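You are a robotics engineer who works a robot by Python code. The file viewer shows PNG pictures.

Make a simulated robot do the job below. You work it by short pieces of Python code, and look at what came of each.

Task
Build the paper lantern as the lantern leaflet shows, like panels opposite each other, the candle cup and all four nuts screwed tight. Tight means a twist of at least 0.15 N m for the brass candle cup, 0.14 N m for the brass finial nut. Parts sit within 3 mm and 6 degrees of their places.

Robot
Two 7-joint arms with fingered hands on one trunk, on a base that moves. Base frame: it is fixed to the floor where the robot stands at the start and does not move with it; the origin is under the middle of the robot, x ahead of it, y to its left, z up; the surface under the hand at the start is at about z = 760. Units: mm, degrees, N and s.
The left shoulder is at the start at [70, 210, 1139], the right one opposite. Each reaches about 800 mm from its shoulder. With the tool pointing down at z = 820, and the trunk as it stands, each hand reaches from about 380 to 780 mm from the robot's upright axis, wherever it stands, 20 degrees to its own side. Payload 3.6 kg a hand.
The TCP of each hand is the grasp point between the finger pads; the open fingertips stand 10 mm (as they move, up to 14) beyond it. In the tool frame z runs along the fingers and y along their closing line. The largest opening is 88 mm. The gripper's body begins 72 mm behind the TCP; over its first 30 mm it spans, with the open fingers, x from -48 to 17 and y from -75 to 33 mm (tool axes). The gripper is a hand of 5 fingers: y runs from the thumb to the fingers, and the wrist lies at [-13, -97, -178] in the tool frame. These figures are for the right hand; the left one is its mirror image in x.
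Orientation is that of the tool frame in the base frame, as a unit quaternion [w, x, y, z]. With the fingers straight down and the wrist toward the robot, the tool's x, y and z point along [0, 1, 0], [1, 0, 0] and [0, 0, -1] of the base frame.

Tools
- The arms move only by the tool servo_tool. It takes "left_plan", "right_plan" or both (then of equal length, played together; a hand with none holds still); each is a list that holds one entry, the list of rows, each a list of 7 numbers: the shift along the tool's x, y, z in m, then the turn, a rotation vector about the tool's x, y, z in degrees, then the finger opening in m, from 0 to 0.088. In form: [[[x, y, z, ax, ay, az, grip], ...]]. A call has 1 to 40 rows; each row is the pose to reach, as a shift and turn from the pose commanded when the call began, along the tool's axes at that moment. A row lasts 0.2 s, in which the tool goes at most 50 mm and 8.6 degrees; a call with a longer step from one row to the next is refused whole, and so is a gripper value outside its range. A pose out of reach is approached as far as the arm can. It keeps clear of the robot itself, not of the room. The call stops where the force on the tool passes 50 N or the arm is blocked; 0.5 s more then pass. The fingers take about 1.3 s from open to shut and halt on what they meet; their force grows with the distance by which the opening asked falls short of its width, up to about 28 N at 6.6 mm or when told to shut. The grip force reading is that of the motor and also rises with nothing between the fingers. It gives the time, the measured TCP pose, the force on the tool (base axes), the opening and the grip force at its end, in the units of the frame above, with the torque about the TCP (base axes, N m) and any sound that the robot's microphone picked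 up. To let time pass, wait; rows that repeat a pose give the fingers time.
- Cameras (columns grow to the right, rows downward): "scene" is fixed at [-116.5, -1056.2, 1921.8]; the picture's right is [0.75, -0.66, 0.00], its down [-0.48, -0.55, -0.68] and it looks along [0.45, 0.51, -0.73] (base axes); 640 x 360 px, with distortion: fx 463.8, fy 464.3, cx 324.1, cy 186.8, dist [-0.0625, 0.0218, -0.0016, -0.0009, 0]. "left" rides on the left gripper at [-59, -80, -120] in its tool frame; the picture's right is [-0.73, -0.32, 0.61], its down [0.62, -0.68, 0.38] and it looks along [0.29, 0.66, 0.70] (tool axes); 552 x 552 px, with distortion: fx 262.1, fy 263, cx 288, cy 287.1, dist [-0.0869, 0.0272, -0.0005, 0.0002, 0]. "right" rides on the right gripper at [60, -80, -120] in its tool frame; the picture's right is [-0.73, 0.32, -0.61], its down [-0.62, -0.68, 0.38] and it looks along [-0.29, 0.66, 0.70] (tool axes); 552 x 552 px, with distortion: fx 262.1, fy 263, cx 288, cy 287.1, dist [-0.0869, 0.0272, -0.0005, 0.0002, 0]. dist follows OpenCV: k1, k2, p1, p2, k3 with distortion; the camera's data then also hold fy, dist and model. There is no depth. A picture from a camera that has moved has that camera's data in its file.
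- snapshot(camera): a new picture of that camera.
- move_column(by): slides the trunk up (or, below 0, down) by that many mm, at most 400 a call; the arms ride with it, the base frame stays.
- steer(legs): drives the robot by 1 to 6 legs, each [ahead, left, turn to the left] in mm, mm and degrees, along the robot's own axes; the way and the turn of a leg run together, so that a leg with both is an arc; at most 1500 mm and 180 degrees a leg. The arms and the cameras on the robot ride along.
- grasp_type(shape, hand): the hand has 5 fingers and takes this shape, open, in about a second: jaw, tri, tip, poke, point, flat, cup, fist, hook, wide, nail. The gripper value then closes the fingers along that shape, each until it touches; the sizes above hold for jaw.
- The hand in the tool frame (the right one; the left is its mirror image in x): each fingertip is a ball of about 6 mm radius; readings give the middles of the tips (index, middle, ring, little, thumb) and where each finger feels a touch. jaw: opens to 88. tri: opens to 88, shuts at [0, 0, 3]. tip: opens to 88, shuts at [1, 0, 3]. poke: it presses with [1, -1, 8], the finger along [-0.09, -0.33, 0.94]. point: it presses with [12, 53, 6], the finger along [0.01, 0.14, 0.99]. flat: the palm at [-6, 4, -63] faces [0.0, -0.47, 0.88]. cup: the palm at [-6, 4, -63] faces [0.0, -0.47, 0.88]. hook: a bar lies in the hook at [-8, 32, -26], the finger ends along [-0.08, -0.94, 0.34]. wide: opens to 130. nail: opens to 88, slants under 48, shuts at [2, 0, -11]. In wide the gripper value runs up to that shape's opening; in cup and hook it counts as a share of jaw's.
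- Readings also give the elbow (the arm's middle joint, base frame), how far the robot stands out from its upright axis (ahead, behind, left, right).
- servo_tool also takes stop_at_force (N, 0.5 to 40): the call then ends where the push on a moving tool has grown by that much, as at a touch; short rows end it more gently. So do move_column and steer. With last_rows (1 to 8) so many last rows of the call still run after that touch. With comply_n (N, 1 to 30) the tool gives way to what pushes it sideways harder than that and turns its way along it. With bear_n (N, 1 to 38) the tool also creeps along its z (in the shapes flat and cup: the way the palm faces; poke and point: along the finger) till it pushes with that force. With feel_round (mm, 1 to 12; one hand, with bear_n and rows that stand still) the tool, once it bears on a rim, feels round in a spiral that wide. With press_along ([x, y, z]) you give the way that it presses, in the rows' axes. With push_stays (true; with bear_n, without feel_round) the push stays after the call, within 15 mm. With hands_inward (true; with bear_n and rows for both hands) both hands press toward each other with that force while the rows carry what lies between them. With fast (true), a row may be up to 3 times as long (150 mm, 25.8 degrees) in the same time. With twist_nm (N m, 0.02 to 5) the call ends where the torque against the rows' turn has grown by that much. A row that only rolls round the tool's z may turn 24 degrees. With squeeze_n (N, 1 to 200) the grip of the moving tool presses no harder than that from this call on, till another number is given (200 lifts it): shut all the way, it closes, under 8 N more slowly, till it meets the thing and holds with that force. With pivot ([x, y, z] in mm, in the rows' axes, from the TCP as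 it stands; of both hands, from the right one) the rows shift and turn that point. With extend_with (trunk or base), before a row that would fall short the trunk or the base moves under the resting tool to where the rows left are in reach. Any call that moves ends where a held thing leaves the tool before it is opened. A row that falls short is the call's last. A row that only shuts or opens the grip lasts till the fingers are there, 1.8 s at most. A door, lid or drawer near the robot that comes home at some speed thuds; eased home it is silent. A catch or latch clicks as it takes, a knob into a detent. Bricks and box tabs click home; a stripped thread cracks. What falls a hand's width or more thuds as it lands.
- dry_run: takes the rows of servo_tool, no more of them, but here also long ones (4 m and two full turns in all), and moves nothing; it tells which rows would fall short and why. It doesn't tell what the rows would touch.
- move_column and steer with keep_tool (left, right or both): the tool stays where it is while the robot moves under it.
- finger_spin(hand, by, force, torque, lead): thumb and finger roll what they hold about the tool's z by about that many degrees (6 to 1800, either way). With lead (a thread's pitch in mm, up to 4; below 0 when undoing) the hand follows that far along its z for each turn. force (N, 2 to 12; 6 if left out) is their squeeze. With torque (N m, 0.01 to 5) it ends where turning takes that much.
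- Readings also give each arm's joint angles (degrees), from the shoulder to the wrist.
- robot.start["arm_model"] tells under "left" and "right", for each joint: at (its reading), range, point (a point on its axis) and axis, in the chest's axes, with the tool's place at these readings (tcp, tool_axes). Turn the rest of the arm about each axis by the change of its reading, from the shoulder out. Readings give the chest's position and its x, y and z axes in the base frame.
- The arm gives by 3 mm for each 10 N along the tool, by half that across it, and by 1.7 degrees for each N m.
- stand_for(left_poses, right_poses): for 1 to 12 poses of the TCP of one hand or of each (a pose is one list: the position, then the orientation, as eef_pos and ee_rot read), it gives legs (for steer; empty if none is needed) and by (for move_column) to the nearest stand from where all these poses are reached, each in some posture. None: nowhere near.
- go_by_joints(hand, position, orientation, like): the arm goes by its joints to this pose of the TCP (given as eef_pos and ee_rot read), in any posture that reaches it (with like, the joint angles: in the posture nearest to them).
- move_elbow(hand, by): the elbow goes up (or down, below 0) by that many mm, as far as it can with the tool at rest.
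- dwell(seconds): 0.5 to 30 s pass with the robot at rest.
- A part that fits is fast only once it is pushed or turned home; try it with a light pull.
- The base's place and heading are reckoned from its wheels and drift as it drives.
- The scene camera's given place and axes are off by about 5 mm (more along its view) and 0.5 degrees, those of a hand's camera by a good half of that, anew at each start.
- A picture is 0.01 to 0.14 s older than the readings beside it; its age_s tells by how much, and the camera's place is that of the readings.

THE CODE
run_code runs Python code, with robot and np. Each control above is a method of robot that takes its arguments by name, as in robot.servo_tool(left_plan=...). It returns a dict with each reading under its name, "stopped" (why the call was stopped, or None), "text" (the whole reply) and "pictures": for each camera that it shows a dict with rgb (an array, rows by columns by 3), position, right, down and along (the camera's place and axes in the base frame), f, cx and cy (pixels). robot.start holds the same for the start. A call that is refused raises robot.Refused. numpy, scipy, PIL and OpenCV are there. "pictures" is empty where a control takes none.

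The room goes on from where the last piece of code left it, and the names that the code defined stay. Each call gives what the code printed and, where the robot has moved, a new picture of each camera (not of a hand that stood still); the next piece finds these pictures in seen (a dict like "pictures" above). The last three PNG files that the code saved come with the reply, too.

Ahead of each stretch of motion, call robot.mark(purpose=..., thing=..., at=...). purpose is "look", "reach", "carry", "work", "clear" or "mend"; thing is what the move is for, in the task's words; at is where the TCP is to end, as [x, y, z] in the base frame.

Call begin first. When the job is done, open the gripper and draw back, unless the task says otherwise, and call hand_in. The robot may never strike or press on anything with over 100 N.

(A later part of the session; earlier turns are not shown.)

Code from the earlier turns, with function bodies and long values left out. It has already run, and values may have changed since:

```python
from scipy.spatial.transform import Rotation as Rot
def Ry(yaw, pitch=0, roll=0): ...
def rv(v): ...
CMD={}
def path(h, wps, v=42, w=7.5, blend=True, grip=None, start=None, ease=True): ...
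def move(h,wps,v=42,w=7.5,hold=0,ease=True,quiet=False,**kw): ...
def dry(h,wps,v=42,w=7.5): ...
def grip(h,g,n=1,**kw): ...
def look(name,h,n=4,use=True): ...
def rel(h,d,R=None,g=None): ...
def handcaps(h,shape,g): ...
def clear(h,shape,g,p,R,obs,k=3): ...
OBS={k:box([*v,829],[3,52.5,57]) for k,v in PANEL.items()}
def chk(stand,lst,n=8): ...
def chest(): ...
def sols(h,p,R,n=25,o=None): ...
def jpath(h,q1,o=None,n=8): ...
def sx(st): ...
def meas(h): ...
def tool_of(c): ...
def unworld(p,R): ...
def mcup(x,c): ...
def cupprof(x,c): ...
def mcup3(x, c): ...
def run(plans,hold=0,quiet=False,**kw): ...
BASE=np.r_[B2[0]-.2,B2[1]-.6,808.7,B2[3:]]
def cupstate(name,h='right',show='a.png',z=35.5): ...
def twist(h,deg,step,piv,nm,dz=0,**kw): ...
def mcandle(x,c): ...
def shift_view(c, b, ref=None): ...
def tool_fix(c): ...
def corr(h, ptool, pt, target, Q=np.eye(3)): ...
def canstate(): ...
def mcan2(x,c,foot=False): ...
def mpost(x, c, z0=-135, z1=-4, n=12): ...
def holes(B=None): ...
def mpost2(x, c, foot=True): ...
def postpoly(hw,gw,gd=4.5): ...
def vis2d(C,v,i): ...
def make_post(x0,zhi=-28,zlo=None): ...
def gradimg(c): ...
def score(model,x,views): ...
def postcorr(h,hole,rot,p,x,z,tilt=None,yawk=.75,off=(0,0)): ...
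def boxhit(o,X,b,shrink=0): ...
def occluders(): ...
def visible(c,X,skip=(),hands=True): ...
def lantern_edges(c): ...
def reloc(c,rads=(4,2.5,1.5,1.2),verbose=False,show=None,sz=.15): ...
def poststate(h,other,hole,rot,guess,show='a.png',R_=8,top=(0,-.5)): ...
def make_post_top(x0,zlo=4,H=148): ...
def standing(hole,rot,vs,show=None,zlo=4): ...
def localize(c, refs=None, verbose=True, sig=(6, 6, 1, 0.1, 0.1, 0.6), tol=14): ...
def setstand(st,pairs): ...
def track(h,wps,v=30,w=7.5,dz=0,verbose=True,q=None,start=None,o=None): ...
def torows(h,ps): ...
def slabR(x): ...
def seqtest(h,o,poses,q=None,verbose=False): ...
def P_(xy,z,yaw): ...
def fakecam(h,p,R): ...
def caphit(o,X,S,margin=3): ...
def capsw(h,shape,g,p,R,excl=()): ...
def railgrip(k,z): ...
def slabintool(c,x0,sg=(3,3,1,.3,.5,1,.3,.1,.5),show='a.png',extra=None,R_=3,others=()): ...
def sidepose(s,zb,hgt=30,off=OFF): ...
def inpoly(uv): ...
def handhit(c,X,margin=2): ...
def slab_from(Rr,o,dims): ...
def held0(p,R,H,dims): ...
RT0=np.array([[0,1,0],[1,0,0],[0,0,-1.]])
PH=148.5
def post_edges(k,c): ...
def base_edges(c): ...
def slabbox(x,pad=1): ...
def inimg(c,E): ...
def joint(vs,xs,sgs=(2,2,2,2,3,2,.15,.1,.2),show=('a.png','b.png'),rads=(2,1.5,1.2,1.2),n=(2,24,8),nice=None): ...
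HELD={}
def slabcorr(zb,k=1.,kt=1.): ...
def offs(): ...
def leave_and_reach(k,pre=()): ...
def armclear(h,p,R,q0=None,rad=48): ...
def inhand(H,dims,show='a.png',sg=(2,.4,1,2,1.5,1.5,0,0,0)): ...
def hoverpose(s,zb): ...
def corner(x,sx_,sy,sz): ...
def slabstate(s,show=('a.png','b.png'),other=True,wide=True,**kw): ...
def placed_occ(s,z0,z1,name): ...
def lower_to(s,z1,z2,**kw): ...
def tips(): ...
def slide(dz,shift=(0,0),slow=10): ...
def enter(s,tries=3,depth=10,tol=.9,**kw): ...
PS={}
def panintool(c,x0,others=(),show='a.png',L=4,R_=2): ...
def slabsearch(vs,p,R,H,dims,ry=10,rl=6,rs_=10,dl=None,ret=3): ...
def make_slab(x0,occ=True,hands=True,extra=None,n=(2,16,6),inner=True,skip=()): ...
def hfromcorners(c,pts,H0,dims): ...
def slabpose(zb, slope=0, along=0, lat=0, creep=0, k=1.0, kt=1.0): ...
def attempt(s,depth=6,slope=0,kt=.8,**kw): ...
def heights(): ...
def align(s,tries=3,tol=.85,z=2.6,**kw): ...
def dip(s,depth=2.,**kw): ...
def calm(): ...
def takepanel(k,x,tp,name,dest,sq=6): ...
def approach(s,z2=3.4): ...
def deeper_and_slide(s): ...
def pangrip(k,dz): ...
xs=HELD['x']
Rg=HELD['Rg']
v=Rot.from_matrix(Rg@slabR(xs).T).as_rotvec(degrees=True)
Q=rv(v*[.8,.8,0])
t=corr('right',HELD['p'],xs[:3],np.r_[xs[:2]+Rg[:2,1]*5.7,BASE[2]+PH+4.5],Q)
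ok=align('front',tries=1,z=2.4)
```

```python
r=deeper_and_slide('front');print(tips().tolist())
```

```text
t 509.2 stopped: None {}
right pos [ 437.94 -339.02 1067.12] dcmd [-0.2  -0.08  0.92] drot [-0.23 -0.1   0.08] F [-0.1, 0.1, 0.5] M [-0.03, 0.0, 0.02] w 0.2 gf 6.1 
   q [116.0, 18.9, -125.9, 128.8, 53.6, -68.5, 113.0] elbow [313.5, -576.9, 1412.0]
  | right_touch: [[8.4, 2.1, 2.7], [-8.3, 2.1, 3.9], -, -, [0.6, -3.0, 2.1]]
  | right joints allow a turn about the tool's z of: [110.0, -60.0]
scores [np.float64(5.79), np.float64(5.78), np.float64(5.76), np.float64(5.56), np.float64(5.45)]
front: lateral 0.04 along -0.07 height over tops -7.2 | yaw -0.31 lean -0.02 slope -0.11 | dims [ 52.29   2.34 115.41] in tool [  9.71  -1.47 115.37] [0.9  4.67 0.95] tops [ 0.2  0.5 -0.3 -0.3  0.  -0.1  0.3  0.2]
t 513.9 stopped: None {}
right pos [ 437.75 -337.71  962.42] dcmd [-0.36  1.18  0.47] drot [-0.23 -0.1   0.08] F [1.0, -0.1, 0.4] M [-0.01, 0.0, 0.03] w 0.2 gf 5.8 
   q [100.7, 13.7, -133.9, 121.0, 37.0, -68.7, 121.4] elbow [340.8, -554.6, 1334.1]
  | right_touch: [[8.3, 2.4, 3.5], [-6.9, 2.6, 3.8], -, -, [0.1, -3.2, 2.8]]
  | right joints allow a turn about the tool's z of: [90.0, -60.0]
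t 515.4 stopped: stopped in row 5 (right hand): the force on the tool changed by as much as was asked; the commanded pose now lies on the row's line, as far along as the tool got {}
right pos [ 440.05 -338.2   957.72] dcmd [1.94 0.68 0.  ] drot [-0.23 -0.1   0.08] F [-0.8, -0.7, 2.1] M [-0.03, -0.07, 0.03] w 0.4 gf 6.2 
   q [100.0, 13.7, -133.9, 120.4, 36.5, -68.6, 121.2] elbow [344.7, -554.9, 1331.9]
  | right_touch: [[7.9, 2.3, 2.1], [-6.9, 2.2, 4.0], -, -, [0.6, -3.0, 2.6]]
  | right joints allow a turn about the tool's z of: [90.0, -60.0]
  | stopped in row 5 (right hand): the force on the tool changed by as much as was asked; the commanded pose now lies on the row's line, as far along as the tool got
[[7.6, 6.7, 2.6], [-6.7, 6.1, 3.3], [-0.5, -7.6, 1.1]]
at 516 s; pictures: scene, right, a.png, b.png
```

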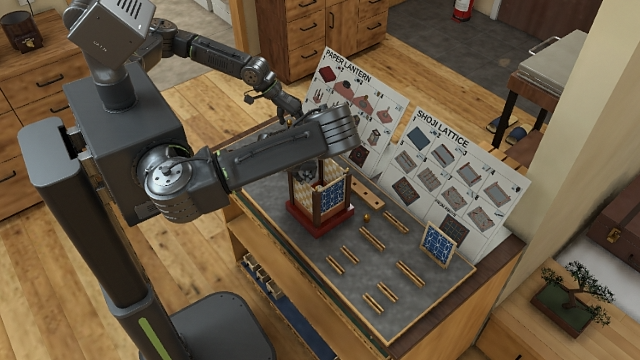

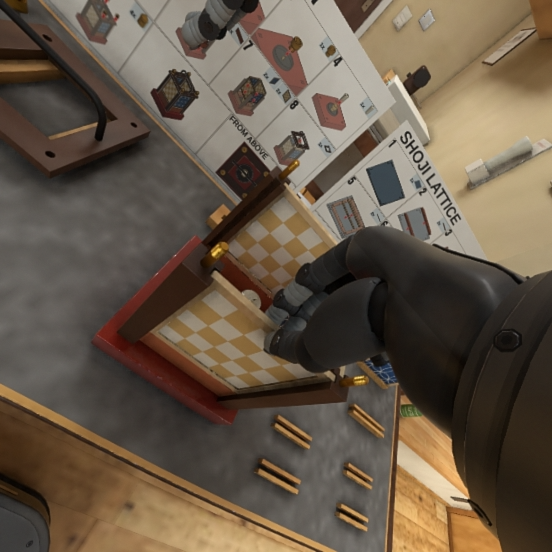

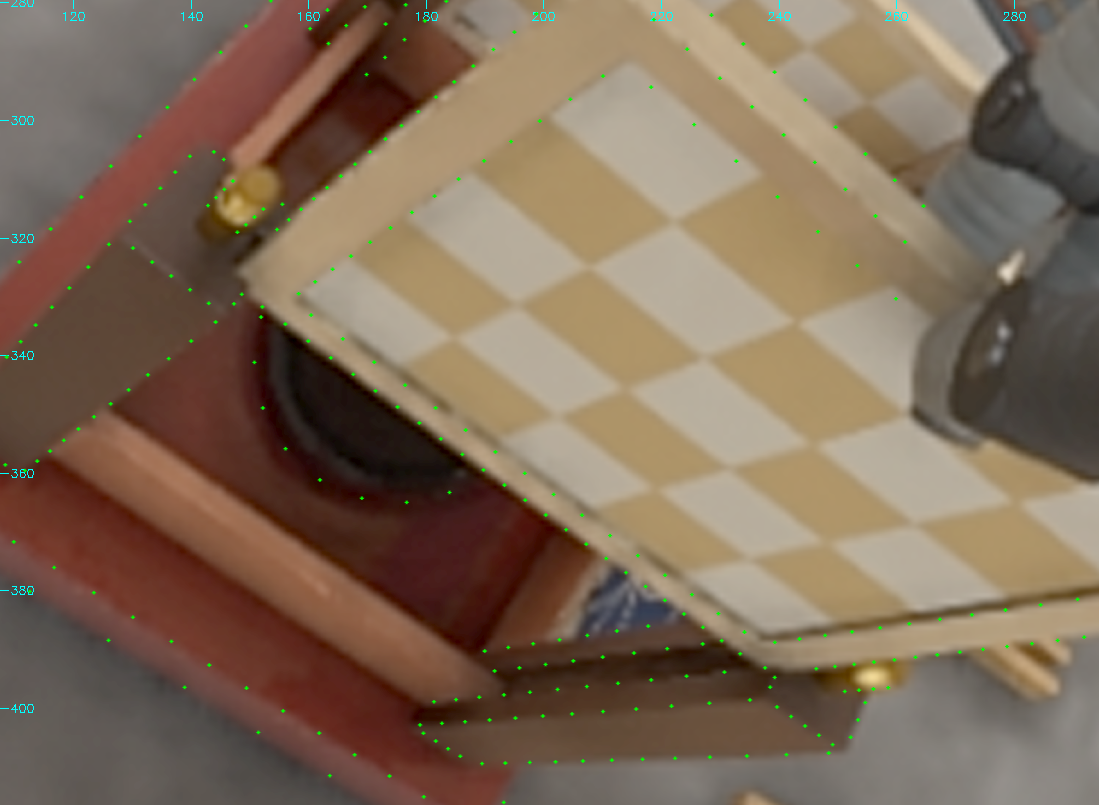

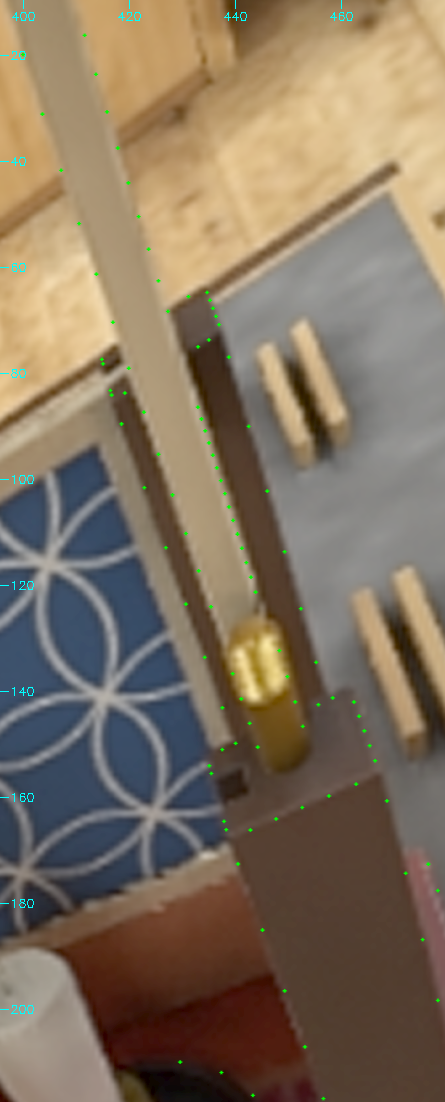

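```python
placed_occ('front',33,148,'p_front')
print(PS['Bf'], list(OBS))
x=PS['Bf'].copy()
if abs(x[4])<1: x[0]-=3.5;x[4]=3.5;PS['Bf']=x
ph,Rh=pangrip('Bf',24);print(ph)
p0,R0c=CMD['right']
wr=[(p0+[0,0,52],R0c,17),(p0+[45,-110,55],Rh,22),(ph+[-12,25,45],Rh,24),(ph,Rh,24)]
print(track('right',wr,verbose=False))
for p,R,g in path('right',wr,v=30)[::2]: print(p.round(),clear('right','tri',g,p,R,OBS,2))
```

```text
[ 641.13 -691.87  772.7     0.      0.     -2.2    52.4     2.3   115.7 ] ['Bf', 'leaf']
[ 644.69 -691.87  912.18]
(np.float64(0.0), np.float64(4.8), array([ 59,  33, -61,  36,  72, -39,  -9]))
[ 438. -339.  971.] [(327.4, 'leaf', 'f0'), (336.5, 'Bf', 'f3')]
[ 446. -358. 1010.] [(333.6, 'Bf', 'f3'), (336.7, 'leaf', 'f0')]
[ 468. -413. 1012.] [(283.3, 'Bf', 'f3'), (315.5, 'leaf', 'f0')]
[ 494. -465. 1009.] [(234.7, 'Bf', 'f3'), (289.3, 'leaf', 'f0')]
[ 527. -513.  996.] [(179.3, 'Bf', 'f1'), (253.2, 'leaf', 'f0')]
[ 560. -560.  984.] [(127.1, 'Bf', 'f1'), (217.1, 'leaf', 'f0')]
[ 592. -608.  972.] [(84.0, 'Bf', 'f1'), (181.0, 'leaf', 'f0')]
[ 625. -656.  960.] [(63.5, 'Bf', 'f0'), (144.9, 'leaf', 'f0')]
[ 642. -686.  924.] [(30.5, 'Bf', 'f1'), (111.3, 'leaf', 'f0')]
at 516 s; pictures: none, as the robot has not moved
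```

```python
Hs=HELD['H'];HELD['H']=(np.array([0,-7,113.5]),rv([3.5,0,0])@RT0)
pl,Rl=hoverpose('left',PH+27);print(pl)
pg,_=pangrip('Bf',0)
w2=wr+[(pg,Rh,0),(pg+[0,0,30],Rh,0),(np.array([590,-560,1030.]),Ry(20),0),(np.array([520,-430,1108.]),Ry(55),0),(pl+[0,0,6],Rl,0),(pl,Rl,0),(pl-[0,0,142],Rl,0)]
print(track('right',w2,verbose=False))
HELD['H']=Hs
```

```text
[ 499.23 -280.32 1097.92]
(np.float64(0.0), np.float64(4.8), array([ 62,  24, -80,  83,  95, -54, -49]))
at 516 s; pictures: none, as the robot has not moved
```

```python
robot.mark(purpose='clear',thing='yellow panel',at=list(map(float,p0+[0,0,18])))
r=grip('right',15,squeeze_n=200)
r=move('right',[rel('right',[0,0,18])],v=6,ease=False,stop_at_force=3)
if not r['stopped']:
    robot.mark(purpose='reach',thing='blue panel',at=list(map(float,pg)))
    r=move('right',wr,v=36,w=7)
    cR=look('R35','right')
    x,tp=panintool(cR,PS['Bf'])
```

```text
t 516.9 stopped: None {}
right pos [ 439.95 -338.3   957.62] dcmd [ 1.84  0.58 -0.1 ] drot [-0.23 -0.1   0.08] F [0.0, -0.2, -0.1] M [0.02, 0.0, 0.0] w 14.1 gf 0.1 
   q [100.0, 13.7, -134.0, 120.4, 36.5, -68.6, 121.2] elbow [344.7, -554.9, 1331.9]
  | left_mean force: [-0.07, 0.3, -0.01]
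  | right_mean force: [0.03, 0.13, 0.2]
  | right joints allow a turn about the tool's z of: [90.0, -60.0]
t 518.3 stopped: None {}
right pos [ 438.05 -339.01  979.02] dcmd [-0.06 -0.12  3.3 ] drot [-0.23 -0.1   0.08] F [0.0, 0.2, 0.9] M [-0.01, 0.02, -0.01] w 14.1 gf 0.0 
   q [102.5, 15.0, -132.5, 122.6, 38.9, -69.1, 119.9] elbow [341.3, -559.6, 1345.6]
  | right joints allow a turn about the tool's z of: [100.0, -60.0]
t 522.7 stopped: None {}
right pos [ 645.74 -693.59  914.32] dcmd [ 1.05 -1.72  2.13] drot [-0.07  0.08 -0.25] F [-1.1, -0.5, -0.1] M [-0.03, 0.0, 0.01] w 22.8 gf 0.0 
   q [74.6, 35.7, -107.3, 39.4, 106.2, -26.7, -5.2] elbow [279.5, -651.2, 1217.7]
  | right joints allow a turn about the tool's z of: [0.0, 0.0]
[ 635.08 -692.31  772.38    0.13    3.95   -1.96   52.37    2.3   115.59] top in tool [ 1.21 -2.78 25.94] yaw rel -0.40
at 523 s; pictures: scene, right, a.png
```

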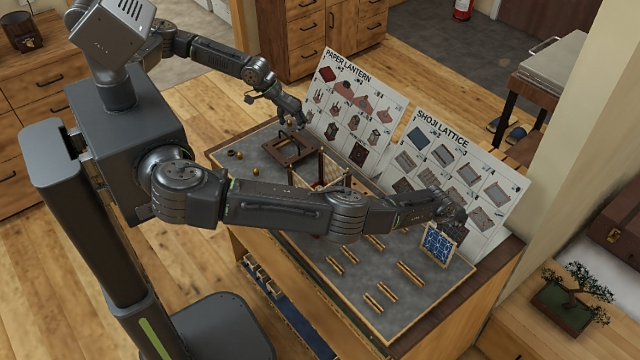

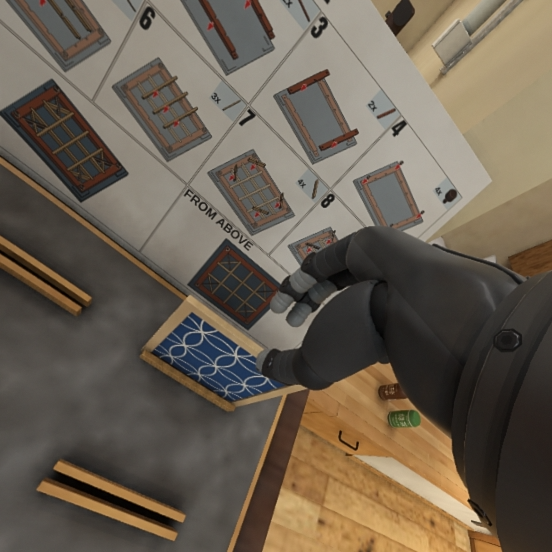

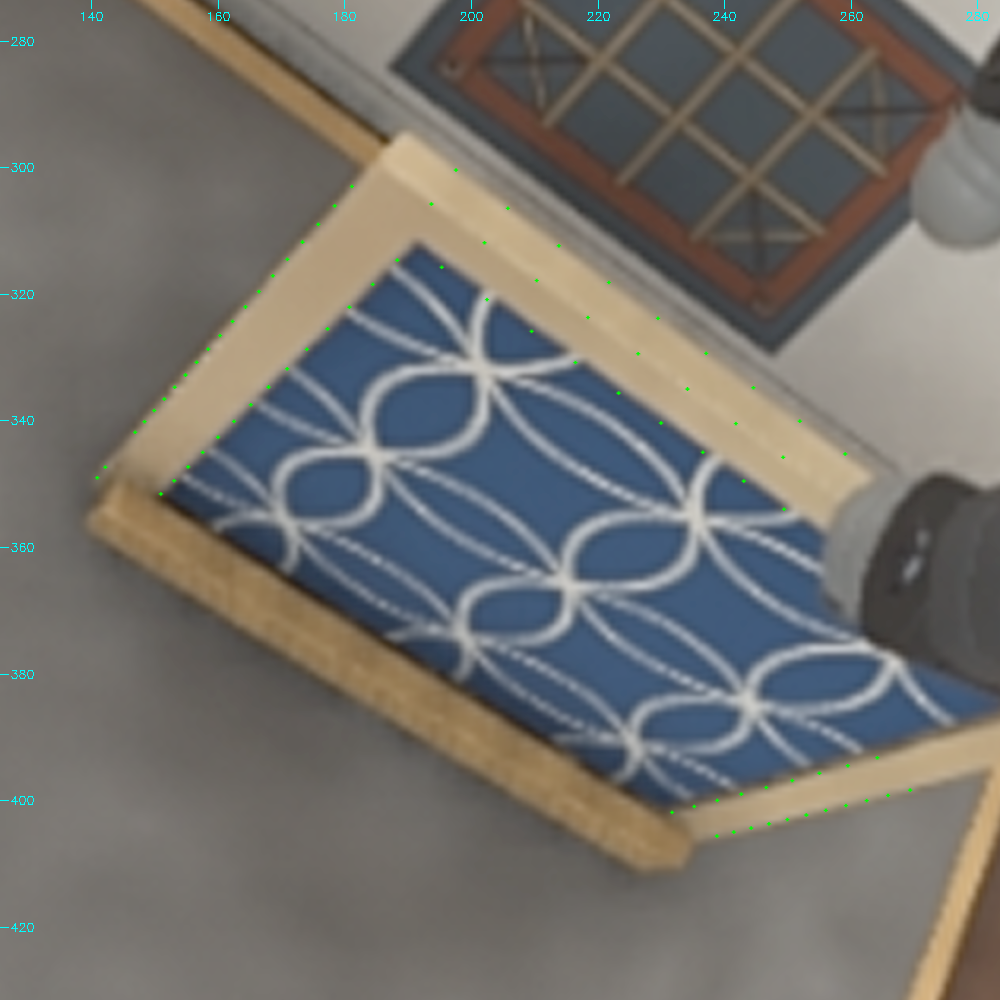

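```python
d=CMD['right'][1]@(tp-[0,-.7,-1.8])
rr=dry('right',[rel('right',d)],v=8)
if 'short' not in rr['text'] or 'no row' in rr['text'].lower():
    xs=takepanel('Bf',x,tp,'blue panel','left')
```

```text
5 every row is in reach
right fingertips at the last pose, as now bent (base frame): [[657.0, -686.0, 883.0], [655.0, -701.0, 884.0], [632.0, -714.0, 934.0], [630.0, -723.0, 939.0], [619.0, -693.0, 884.0]]
t 524.5 stopped: None {}
right pos [ 642.44 -693.3   885.42] dcmd [-0.74 -1.85  0.97] drot [-0.07  0.08 -0.09] F [0.2, -0.2, 0.1] M [-0.01, -0.02, 0.01] w 15.2 gf 0.1 
   q [69.7, 32.7, -103.0, 33.1, 108.7, -25.9, -11.5] elbow [283.9, -635.7, 1197.4]
  | right joints allow a turn about the tool's z of: [0.0, 0.0]
[ 635.43 -692.08  772.56    0.09    3.9    -2.02   52.38    2.35  115.65] top in tool [-0.32  0.29 -1.75] yaw rel -0.32
t 526.0 stopped: None {}
right pos [ 644.04 -693.19  885.12] dcmd [ 0.08 -1.46  0.71] drot [-0.07  0.08 -0.09] F [0.0, -0.1, -0.7] M [-0.04, 0.0, 0.05] w 2.5 gf 6.1 
   q [69.3, 32.0, -102.1, 31.5, 109.4, -26.3, -13.0] elbow [286.3, -632.9, 1192.2]
  | right_touch: [[7.7, -1.4, 3.0], [-7.3, -1.2, 2.9], -, -, [-0.3, -5.7, 2.7]]
  | right joints allow a turn about the tool's z of: [0.0, 0.0]
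[[7.0, 3.7, 2.4], [-6.5, 3.6, 2.8], [0.1, -12.1, 2.1]]
t 527.4 stopped: None {}
right pos [ 642.73 -692.2   906.52] dcmd [-1.23 -0.47  2.11] drot [-0.24  0.08 -0.41] F [-0.7, -0.2, -0.9] M [-0.01, 0.01, -0.04] w 2.3 gf 6.5 
   q [73.2, 35.8, -106.0, 39.6, 104.6, -26.1, -4.7] elbow [280.4, -649.9, 1211.5]
  | right_touch: [[7.2, 0.1, 3.0], [-7.9, 0.5, 2.5], -, -, [-0.2, -4.2, 2.9]]
  | right joints allow a turn about the tool's z of: [0.0, 0.0]
[[7.0, 3.7, 2.4], [-7.6, 3.8, 3.2], [0.1, -10.7, 2.3]]
scores [np.float64(5.72), np.float64(5.62), np.float64(5.03), np.float64(4.98), np.float64(4.93)]
[ -2.67  -8.65 116.4 ] [ 4.31 -0.96  0.13]
at 527 s; pictures: scene, right, a.png
```

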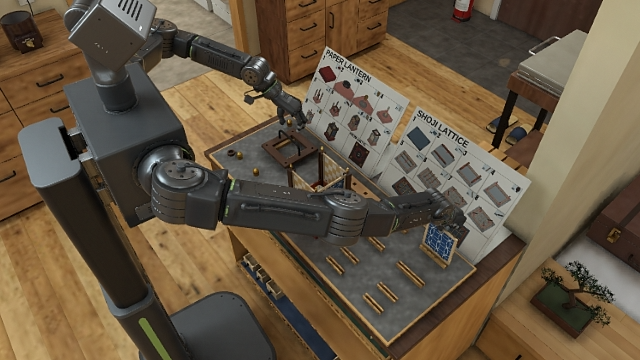

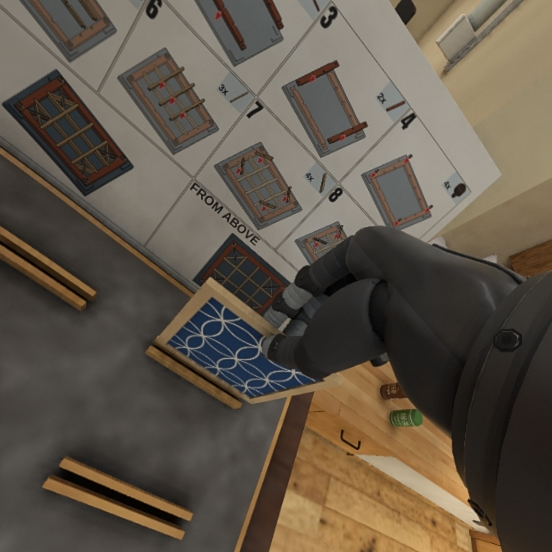

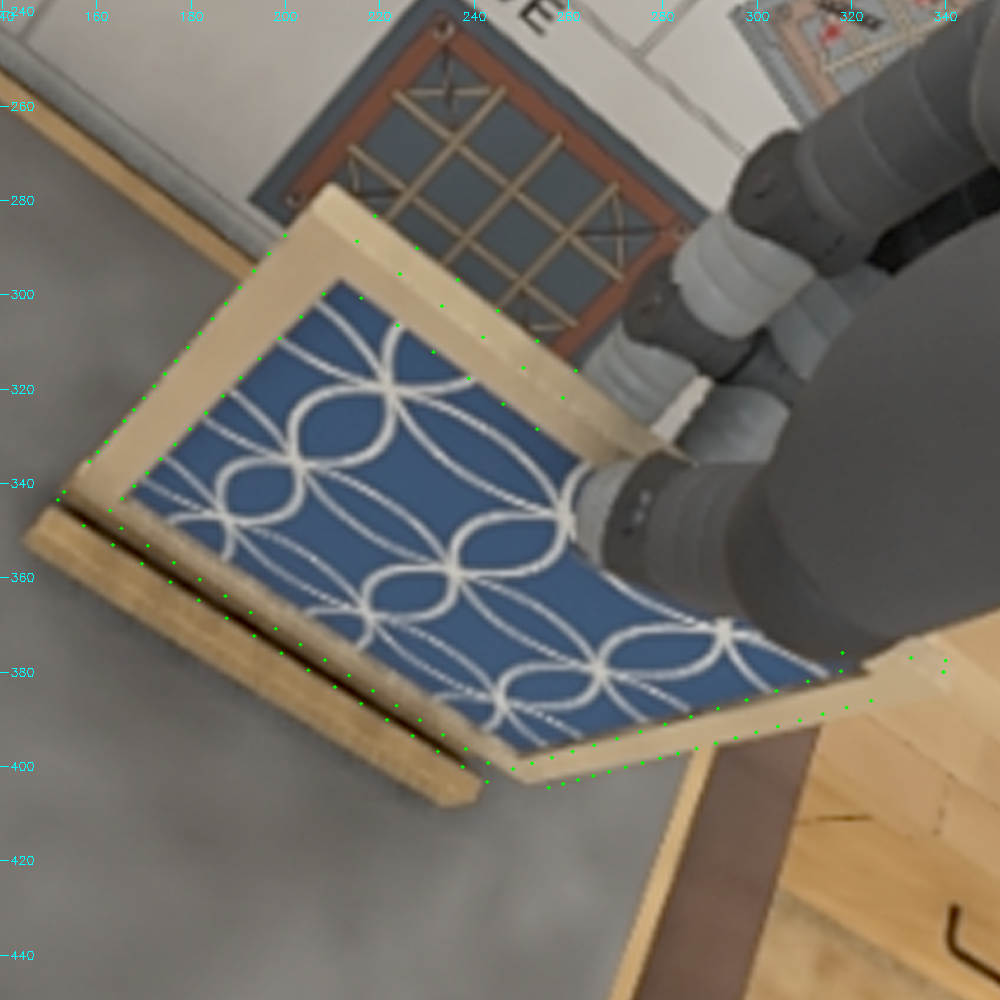

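```python
OBS.pop('Bf',None)
HELD['H']=(np.array([-2,-5.,115.5]),rv([2.3,-1,0])@RT0)
pl,Rl=hoverpose('left',PH+27);print(pl)
p0,R0c=CMD['right']
wr=[(p0+[-4,2,22],R0c),(np.array([590,-570,1045.]),Ry(22)),(np.array([530,-460,1110.]),Ry(52)),(pl+[0,-40,9],Rl),(pl,Rl)]
def handhand(pr,Rr_,gr,pl_,Rl_,gl,sr='tri',sl='tri'):
    A,na=handcaps('right',sr,gr);B,nb=handcaps('left',sl,gl)
    XA=pr+A[:,:3]@Rr_.T;XB=pl_+B[:,:3]@Rl_.T
    D=np.linalg.norm(XA[:,None]-XB[None],axis=2)-A[:,3:4]-B[None,:,3];i,j=np.unravel_index(D.argmin(),D.shape);return round(D.min(),1),na[i],nb[j]
for z in (0,-50,-100,-142): print(handhand(pl+[0,0,z],Rl,5,*CMD['left'],34))
rr=dry('right',wr+[(pl-[0,0,142],Rl)],v=26,w=6)
for p,R,g in path('right',wr,v=26,w=6)[::2]: print(p.round(),(p+R@HELD['H'][0]).round())
```

```text
[ 499.26 -280.02 1099.82]
(np.float64(84.3), 'f1', 'palm')
(np.float64(59.8), 'f1', 'palm')
(np.float64(47.1), 'f1', 'f0')
(np.float64(44.8), 'palm', 'f0')
28 every row is in reach
right fingertips at the last pose, as now bent (base frame): [[489.0, -277.0, 957.0], [504.0, -278.0, 956.0], [518.0, -290.0, 1013.0], [528.0, -290.0, 1017.0], [496.0, -292.0, 957.0]]
[ 642. -691.  916.] [ 637. -693.  800.]
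[ 628. -662.  954.] [ 623. -664.  839.]
[ 614. -627.  989.] [ 609. -629.  873.]
[ 599. -591. 1024.] [ 595. -595.  908.]
[ 581. -554. 1054.] [ 578. -558.  939.]
[ 559. -514. 1078.] [ 557. -518.  963.]
[ 537. -473. 1102.] [ 535. -478.  987.]
[ 523. -429. 1110.] [ 522. -433.  994.]
[ 513. -382. 1109.] [ 513. -385.  994.]
[ 503. -336. 1109.] [ 503. -336.  993.]
[ 499. -291. 1102.] [ 499. -292.  987.]
at 527 s; pictures: scene
```

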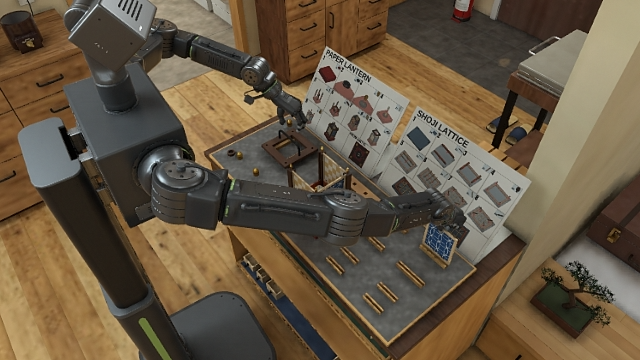

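```python
r=move('right',wr,v=26,w=6);print(tips().tolist())
slabstate('left',ry=7.5,rl=6,rs_=6)
```

```text
t 533.1 stopped: None {}
right pos [ 498.29 -279.57 1099.64] dcmd [-0.97  0.45 -0.19] drot [ 0.09  0.08 -0.24] F [-0.9, -0.4, -0.4] M [0.0, 0.0, -0.01] w 2.0 gf 5.8 
   q [94.3, 26.8, -99.3, 91.8, 119.4, -50.6, -41.4] elbow [319.5, -611.6, 1311.3]
  | right_touch: [[7.7, -0.7, 2.3], [-7.3, -0.4, 2.8], -, -, [-0.2, -4.6, 2.2]]
  | right joints allow a turn about the tool's z of: [30.0, -50.0]
[[7.9, 4.1, 3.6], [-7.4, 4.3, 3.0], [0.1, -9.2, 2.2]]
scores [np.float64(5.3), np.float64(5.28), np.float64(4.69), np.float64(4.55), np.float64(4.18)]
left: lateral -1.91 along 5.25 height over tops 27.9 | yaw -0.14 lean 0.72 slope 3.69 | dims [ 52.44   2.13 115.22] in tool [  4.8   -7.76 113.22] [3.1  2.61 0.07] tops [-0.   0.3 -0.4 -0.4  0.2  0.   0.3  0.2]
at 533 s; pictures: scene, right, a.png, b.png
```

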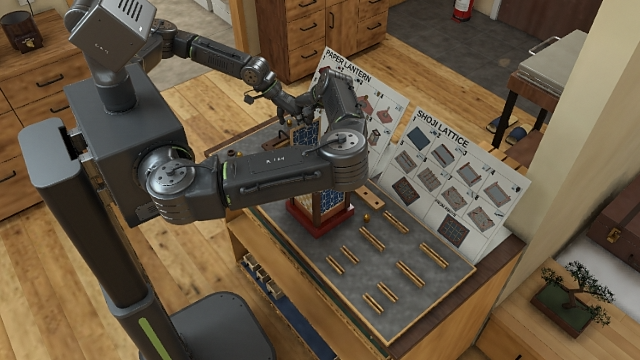

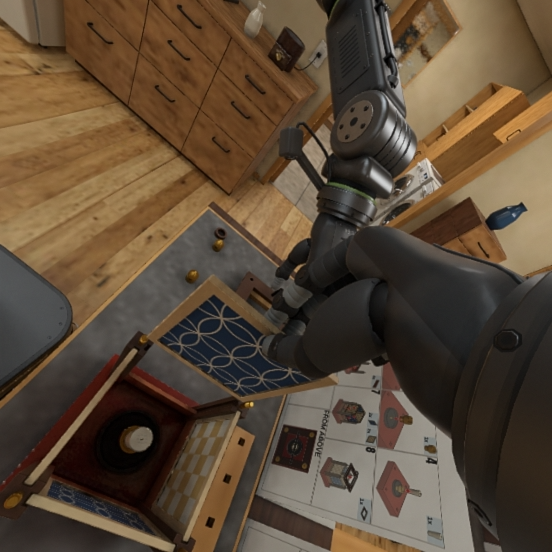

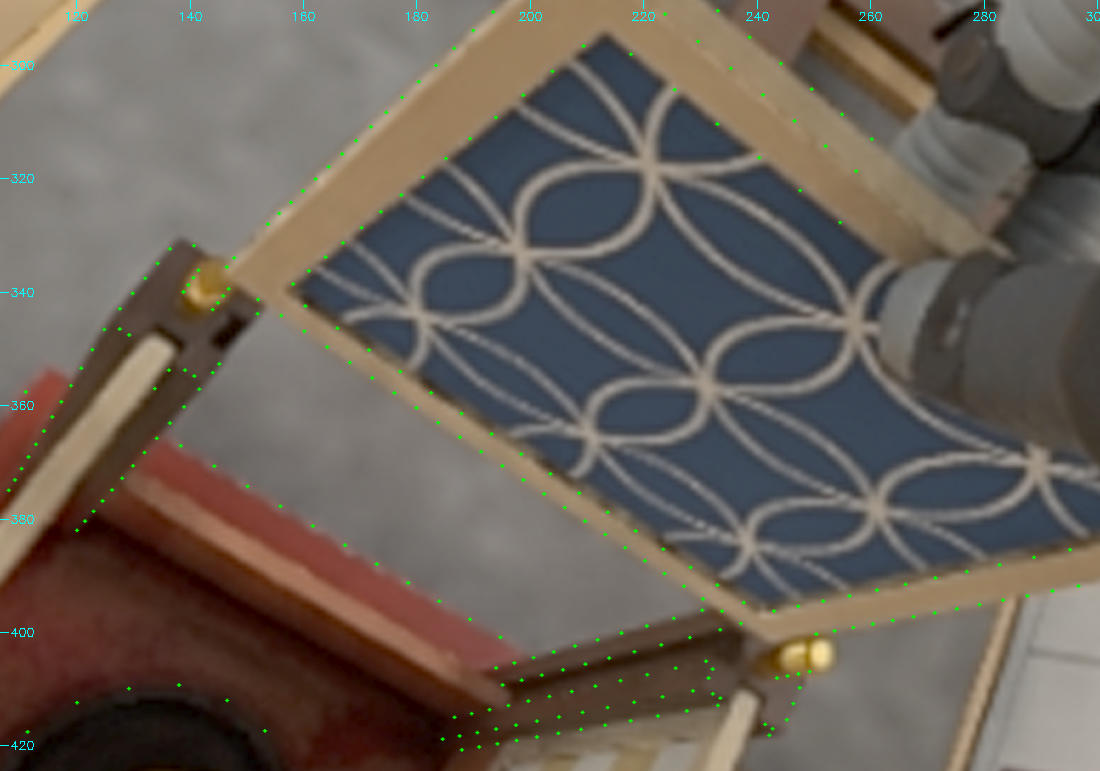

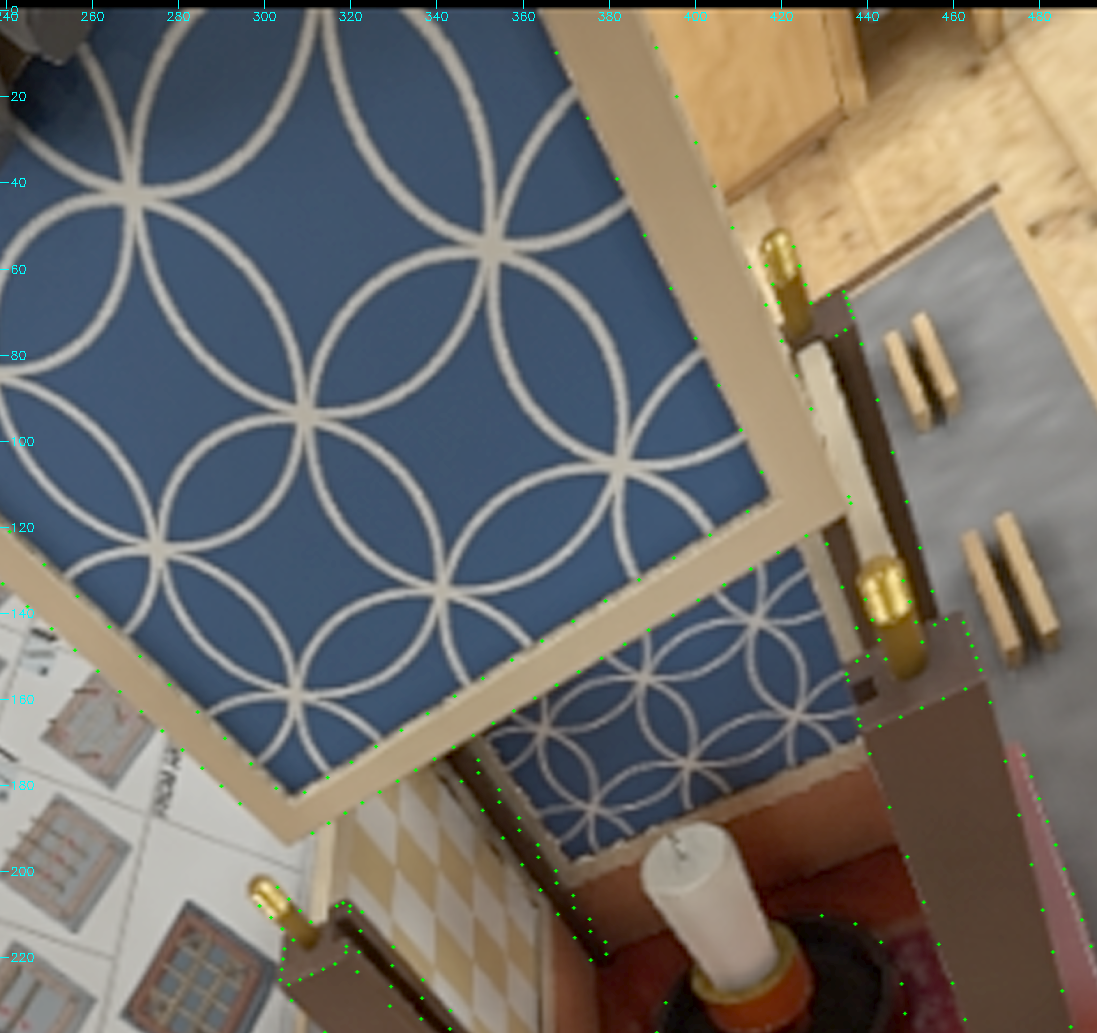

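```python
tp0=tips().copy()
t1=slabpose(PH+24.5);err=(meas('right')[0]-CMD['right'][0])*[.4,.4,0]
r=move('right',[(t1[0]+err,t1[1])],v=2.5,w=2,ease=False,stop_at_force=2);print(tips().tolist())
slabstate('left',ry=6,rl=4,rs_=4)
la,al,yw=offs()
if abs(la)<2.5 and abs(al)<2.5 and abs(yw)<2:
    t2=slabpose(PH+3.4);t1=slabpose(PH+20)
    r=move('right',[t1,t2],v=4.5,w=2,ease=False,stop_at_force=2);print(tips().tolist())
    slabstate('left',ry=6,rl=4,rs_=4)
```

```text
t 534.2 stopped: None {}
right pos [ 496.69 -280.27 1097.34] dcmd [-0.13 -1.    0.69] drot [ 0.04  0.   -0.32] F [-0.5, -0.3, -0.2] M [-0.01, 0.0, -0.01] w 2.0 gf 6.1 
   q [94.7, 28.5, -100.1, 95.6, 115.7, -46.8, -40.3] elbow [314.1, -620.0, 1313.8]
  | right_touch: [[8.0, -0.4, 2.8], [-5.9, -0.9, 3.2], -, -, [0.2, -5.1, 2.4]]
  | right joints allow a turn about the tool's z of: [20.0, -60.0]
[[7.9, 4.1, 3.6], [-6.8, 4.5, 3.6], [0.1, -9.2, 2.2]]
scores [np.float64(5.4), np.float64(5.4), np.float64(5.38), np.float64(5.33), np.float64(5.0)]
left: lateral -1.46 along 0.79 height over tops 25.0 | yaw -0.05 lean 0.15 slope 0.20 | dims [ 52.53   2.16 115.16] in tool [  4.93  -7.74 113.63] [3.25 2.81 0.05] tops [-0.2  0.6 -0.2 -0.1  0.1 -0.1  0.2 -0.1]
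t 535.7 stopped: None {}
right pos [ 496.29 -277.67 1077.64] dcmd [-0.98  0.46  2.62] drot [-0.1   0.32 -0.25] F [0.4, -0.4, 0.0] M [-0.01, 0.01, -0.01] w 2.0 gf 6.0 
   q [92.3, 27.9, -100.8, 95.1, 114.0, -45.2, -40.7] elbow [316.4, -616.4, 1302.3]
  | right_touch: [[7.6, -0.1, 3.2], [-6.8, -0.3, 3.1], -, -, [-0.1, -5.2, 1.6]]
  | right joints allow a turn about the tool's z of: [20.0, -60.0]
[[7.9, 4.1, 3.6], [-6.8, 4.5, 3.6], [0.1, -9.2, 2.2]]
scores [np.float64(5.51), np.float64(5.5), np.float64(5.49), np.float64(5.07), np.float64(5.06)]
left: lateral 0.97 along 1.08 height over tops 4.8 | yaw -0.15 lean 0.07 slope 0.23 | dims [ 52.44   2.17 115.47] in tool [  5.03  -7.73 113.75] [3.17 2.76 0.16] tops [-0.1  0.7 -0.4 -0.2  0.2  0.   0.2 -0.1]
at 536 s; pictures: scene, right, a.png, b.png
```

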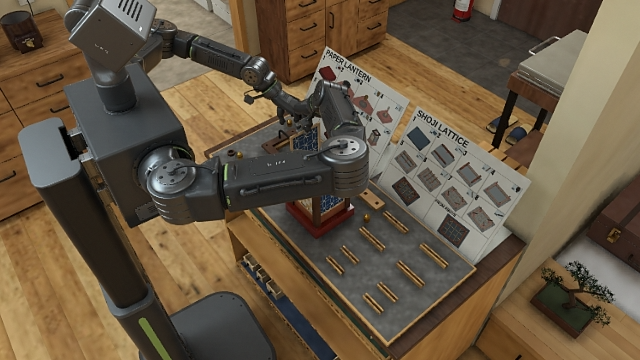

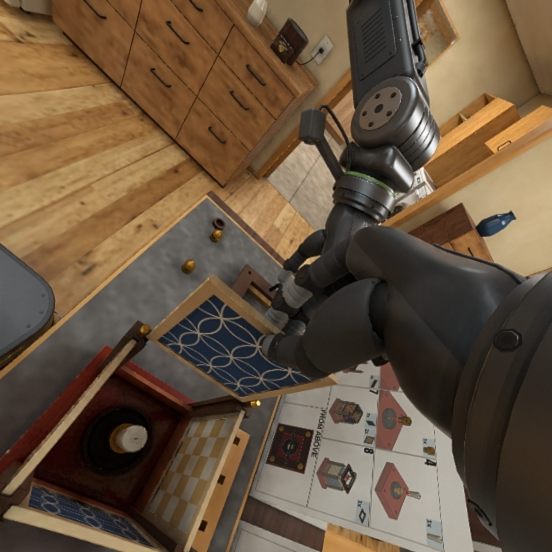

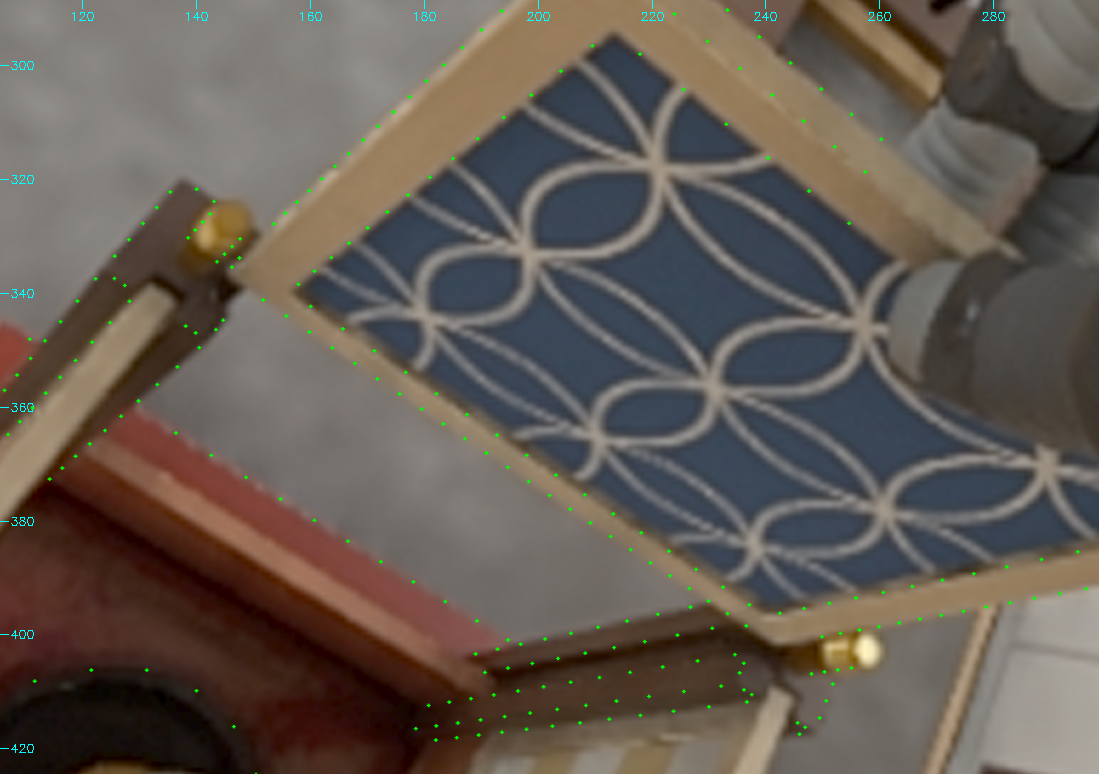

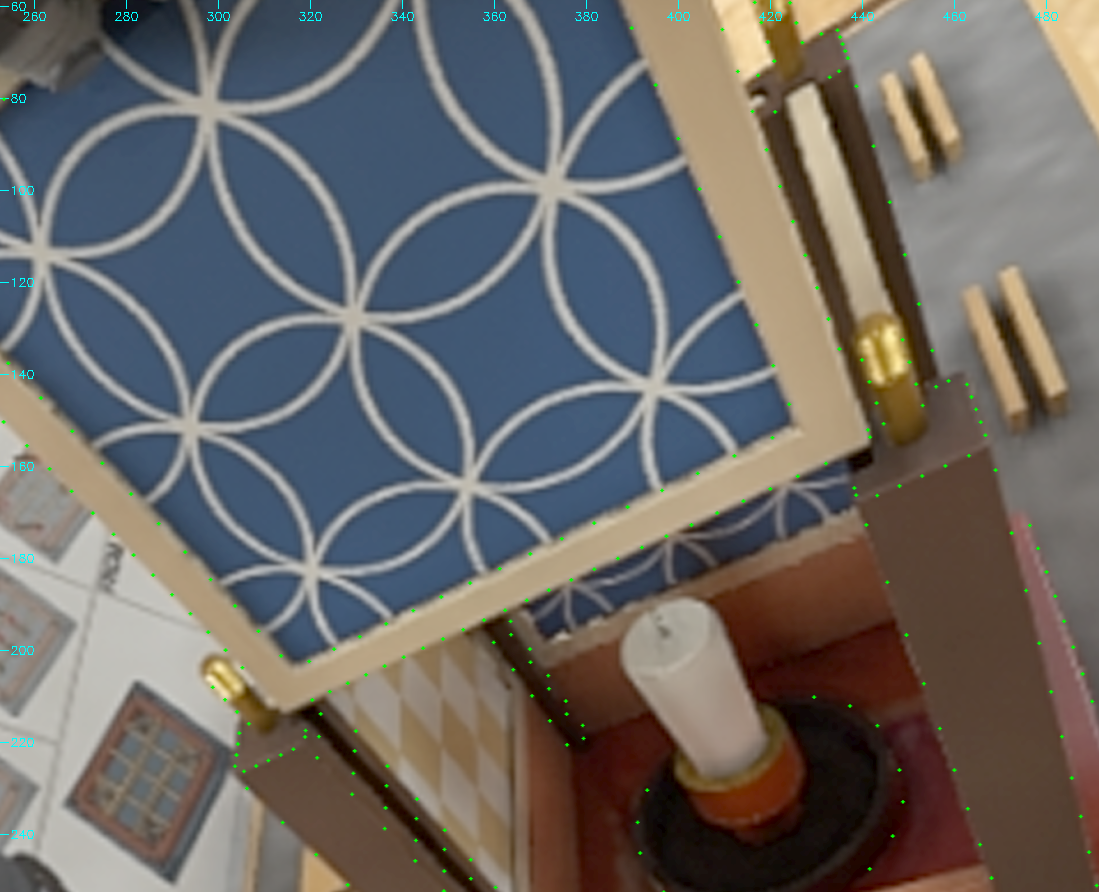

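```python
ok=align('left',tries=2,z=2.4);print(ok,offs(),heights())
if ok: dip('left');print(offs(),heights(),calm())
```

```text
t 536.4 [[7.9, 4.1, 3.6], [-6.8, 4.5, 3.6], [0.1, -9.2, 2.2]] [-0.33  0.08  1.49]
scores [np.float64(5.29), np.float64(5.28), np.float64(5.28), np.float64(5.28), np.float64(5.28)]
left: lateral 0.25 along -1.68 height over tops 1.5 | yaw 0.28 lean 0.02 slope -0.22 | dims [ 52.44   2.19 115.47] in tool [  5.1   -7.68 113.82] [3.15 2.83 0.12] tops [-0.1  0.6 -0.2 -0.2  0.2 -0.1  0.   0. ]
t 537.1 [[6.7, 4.6, 2.9], [-7.9, 3.5, 2.9], [1.0, -8.8, 1.9]] [-0.21  0.2   1.18]
scores [np.float64(5.38), np.float64(5.38), np.float64(5.37), np.float64(5.37), np.float64(4.48)]
left: lateral -0.36 along -6.03 height over tops 2.9 | yaw -5.63 lean 0.26 slope -3.55 | dims [ 52.36   2.14 115.47] in tool [ -1.38  -7.74 113.8 ] [ 3.22 -0.71  5.52] tops [-0.2  0.5 -0.2 -0.4  0.1  0.1  0.3  0.2]
False (np.float64(-0.3569465857415744), np.float64(-6.029692993951028), np.float64(-5.627630347293989)) (np.float64(2.9273998474753853), np.float64(-0.3208370892703769), np.float64(6.1756367842211475))
at 537 s; pictures: scene, a.png, b.png
```

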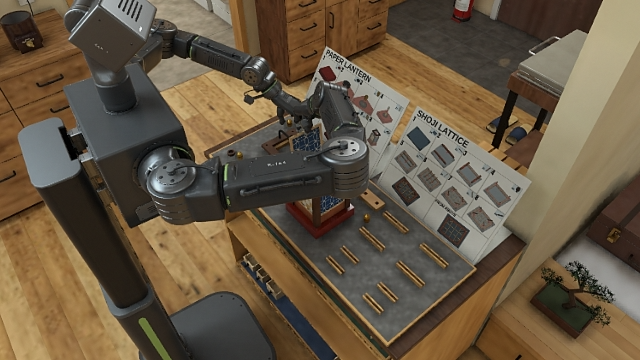

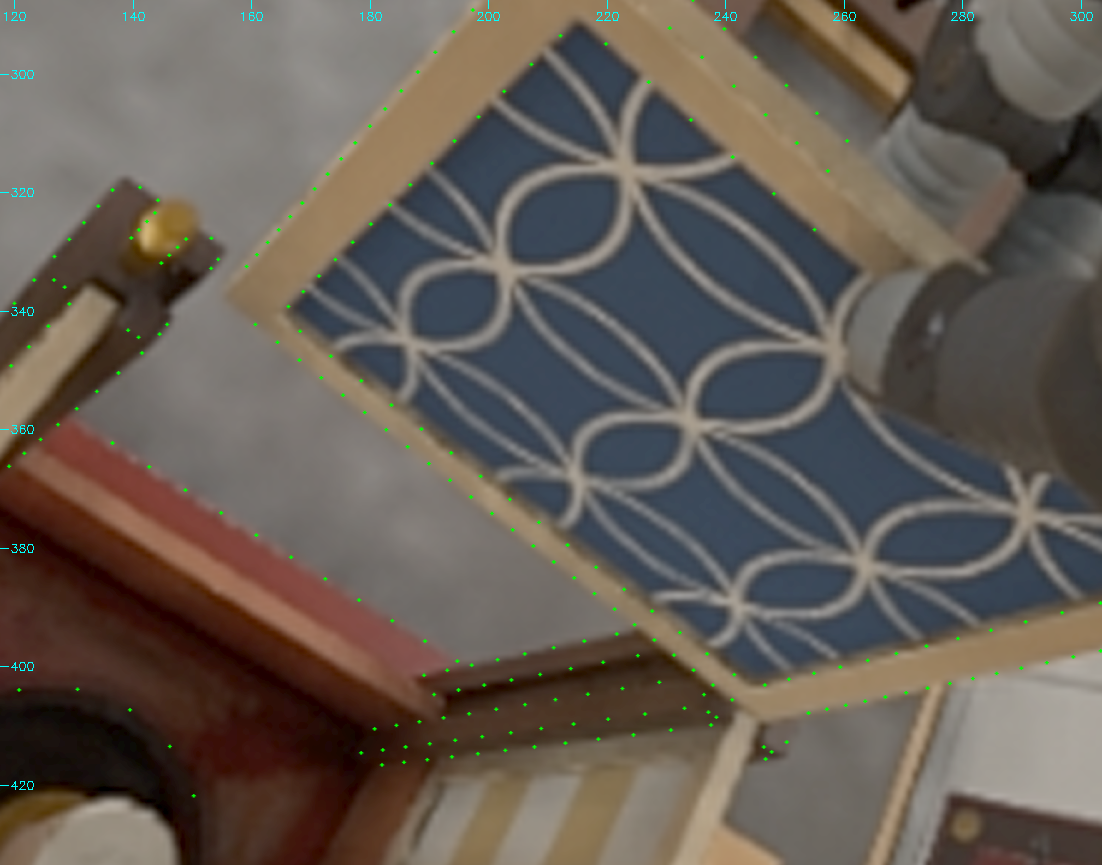

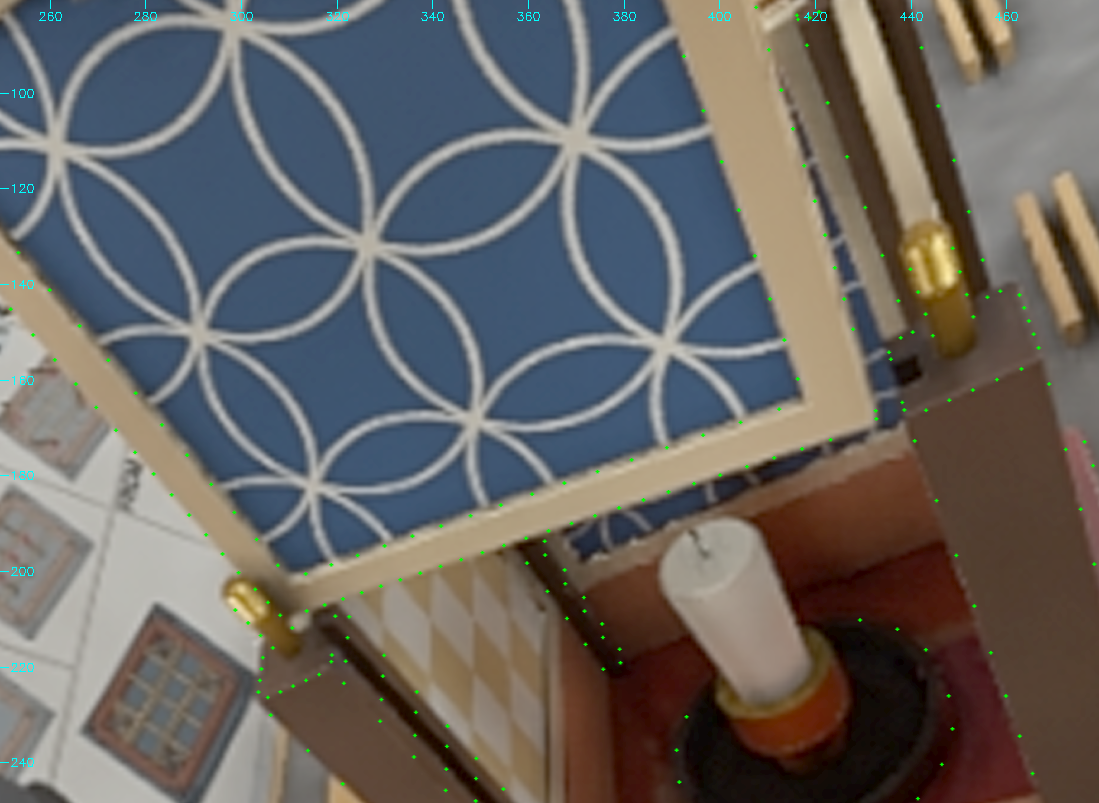

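```python
xs=HELD['x'];Rg=HELD['Rg']
v=Rot.from_matrix(Rg@slabR(xs).T).as_rotvec(degrees=True);print(v)
ta=corr('right',HELD['p'],xs[:3],np.r_[xs[:2]+Rg[:2,1]*4,BASE[2]+PH+4.2],rv(v*[.55,.55,.15]))
tb=slabpose(PH+3.4,kt=.9)
print(ta[0]-CMD['right'][0],tb[0]-CMD['right'][0])
r=move('right',[ta,tb],v=3,w=1.6,ease=False);print(tips().tolist())
slabstate('left',ry=7,rl=4,rs_=5);print(offs(),heights())
```

```text
[0.23 3.55 5.63]
[-0.14 -0.16  1.46] [ 0.18 -0.21  0.71]
t 538.7 stopped: None {}
right pos [ 495.39 -279.78 1076.64] dcmd [-1.39 -0.09  2.36] drot [-0.02  0.18 -0.15] F [0.5, 0.0, 0.2] M [0.05, 0.03, 0.0] w 1.1 gf 5.7 
   q [89.4, 26.4, -97.2, 89.9, 119.5, -52.6, -49.5] elbow [323.0, -607.7, 1286.9]
  | right_touch: [[7.8, -0.4, 3.3], [-8.1, -0.7, 3.5], -, -, [0.9, -4.3, 2.8]]
  | right joints allow a turn about the tool's z of: [30.0, -50.0]
[[8.2, 4.5, 4.3], [-7.9, 3.5, 2.9], [1.0, -8.8, 1.9]]
scores [np.float64(5.34), np.float64(5.34), np.float64(5.34), np.float64(4.83), np.float64(4.82)]
left: lateral -2.23 along -2.99 height over tops 3.8 | yaw 1.29 lean 1.04 slope -2.61 | dims [ 52.44   2.13 115.46] in tool [ -6.1  -11.08 113.86] [ 4.8  -3.02  4.16] tops [-0.3  0.2 -0.1  0.   0.1 -0.   0.2  0. ]
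(np.float64(-2.233806057522949), np.float64(-2.9894143687170995), np.float64(1.2929106527498158)) (np.float64(3.8329428171424524), np.float64(1.4433040135655384), np.float64(6.2225816207193665))
at 539 s; pictures: scene, right, a.png, b.png
```

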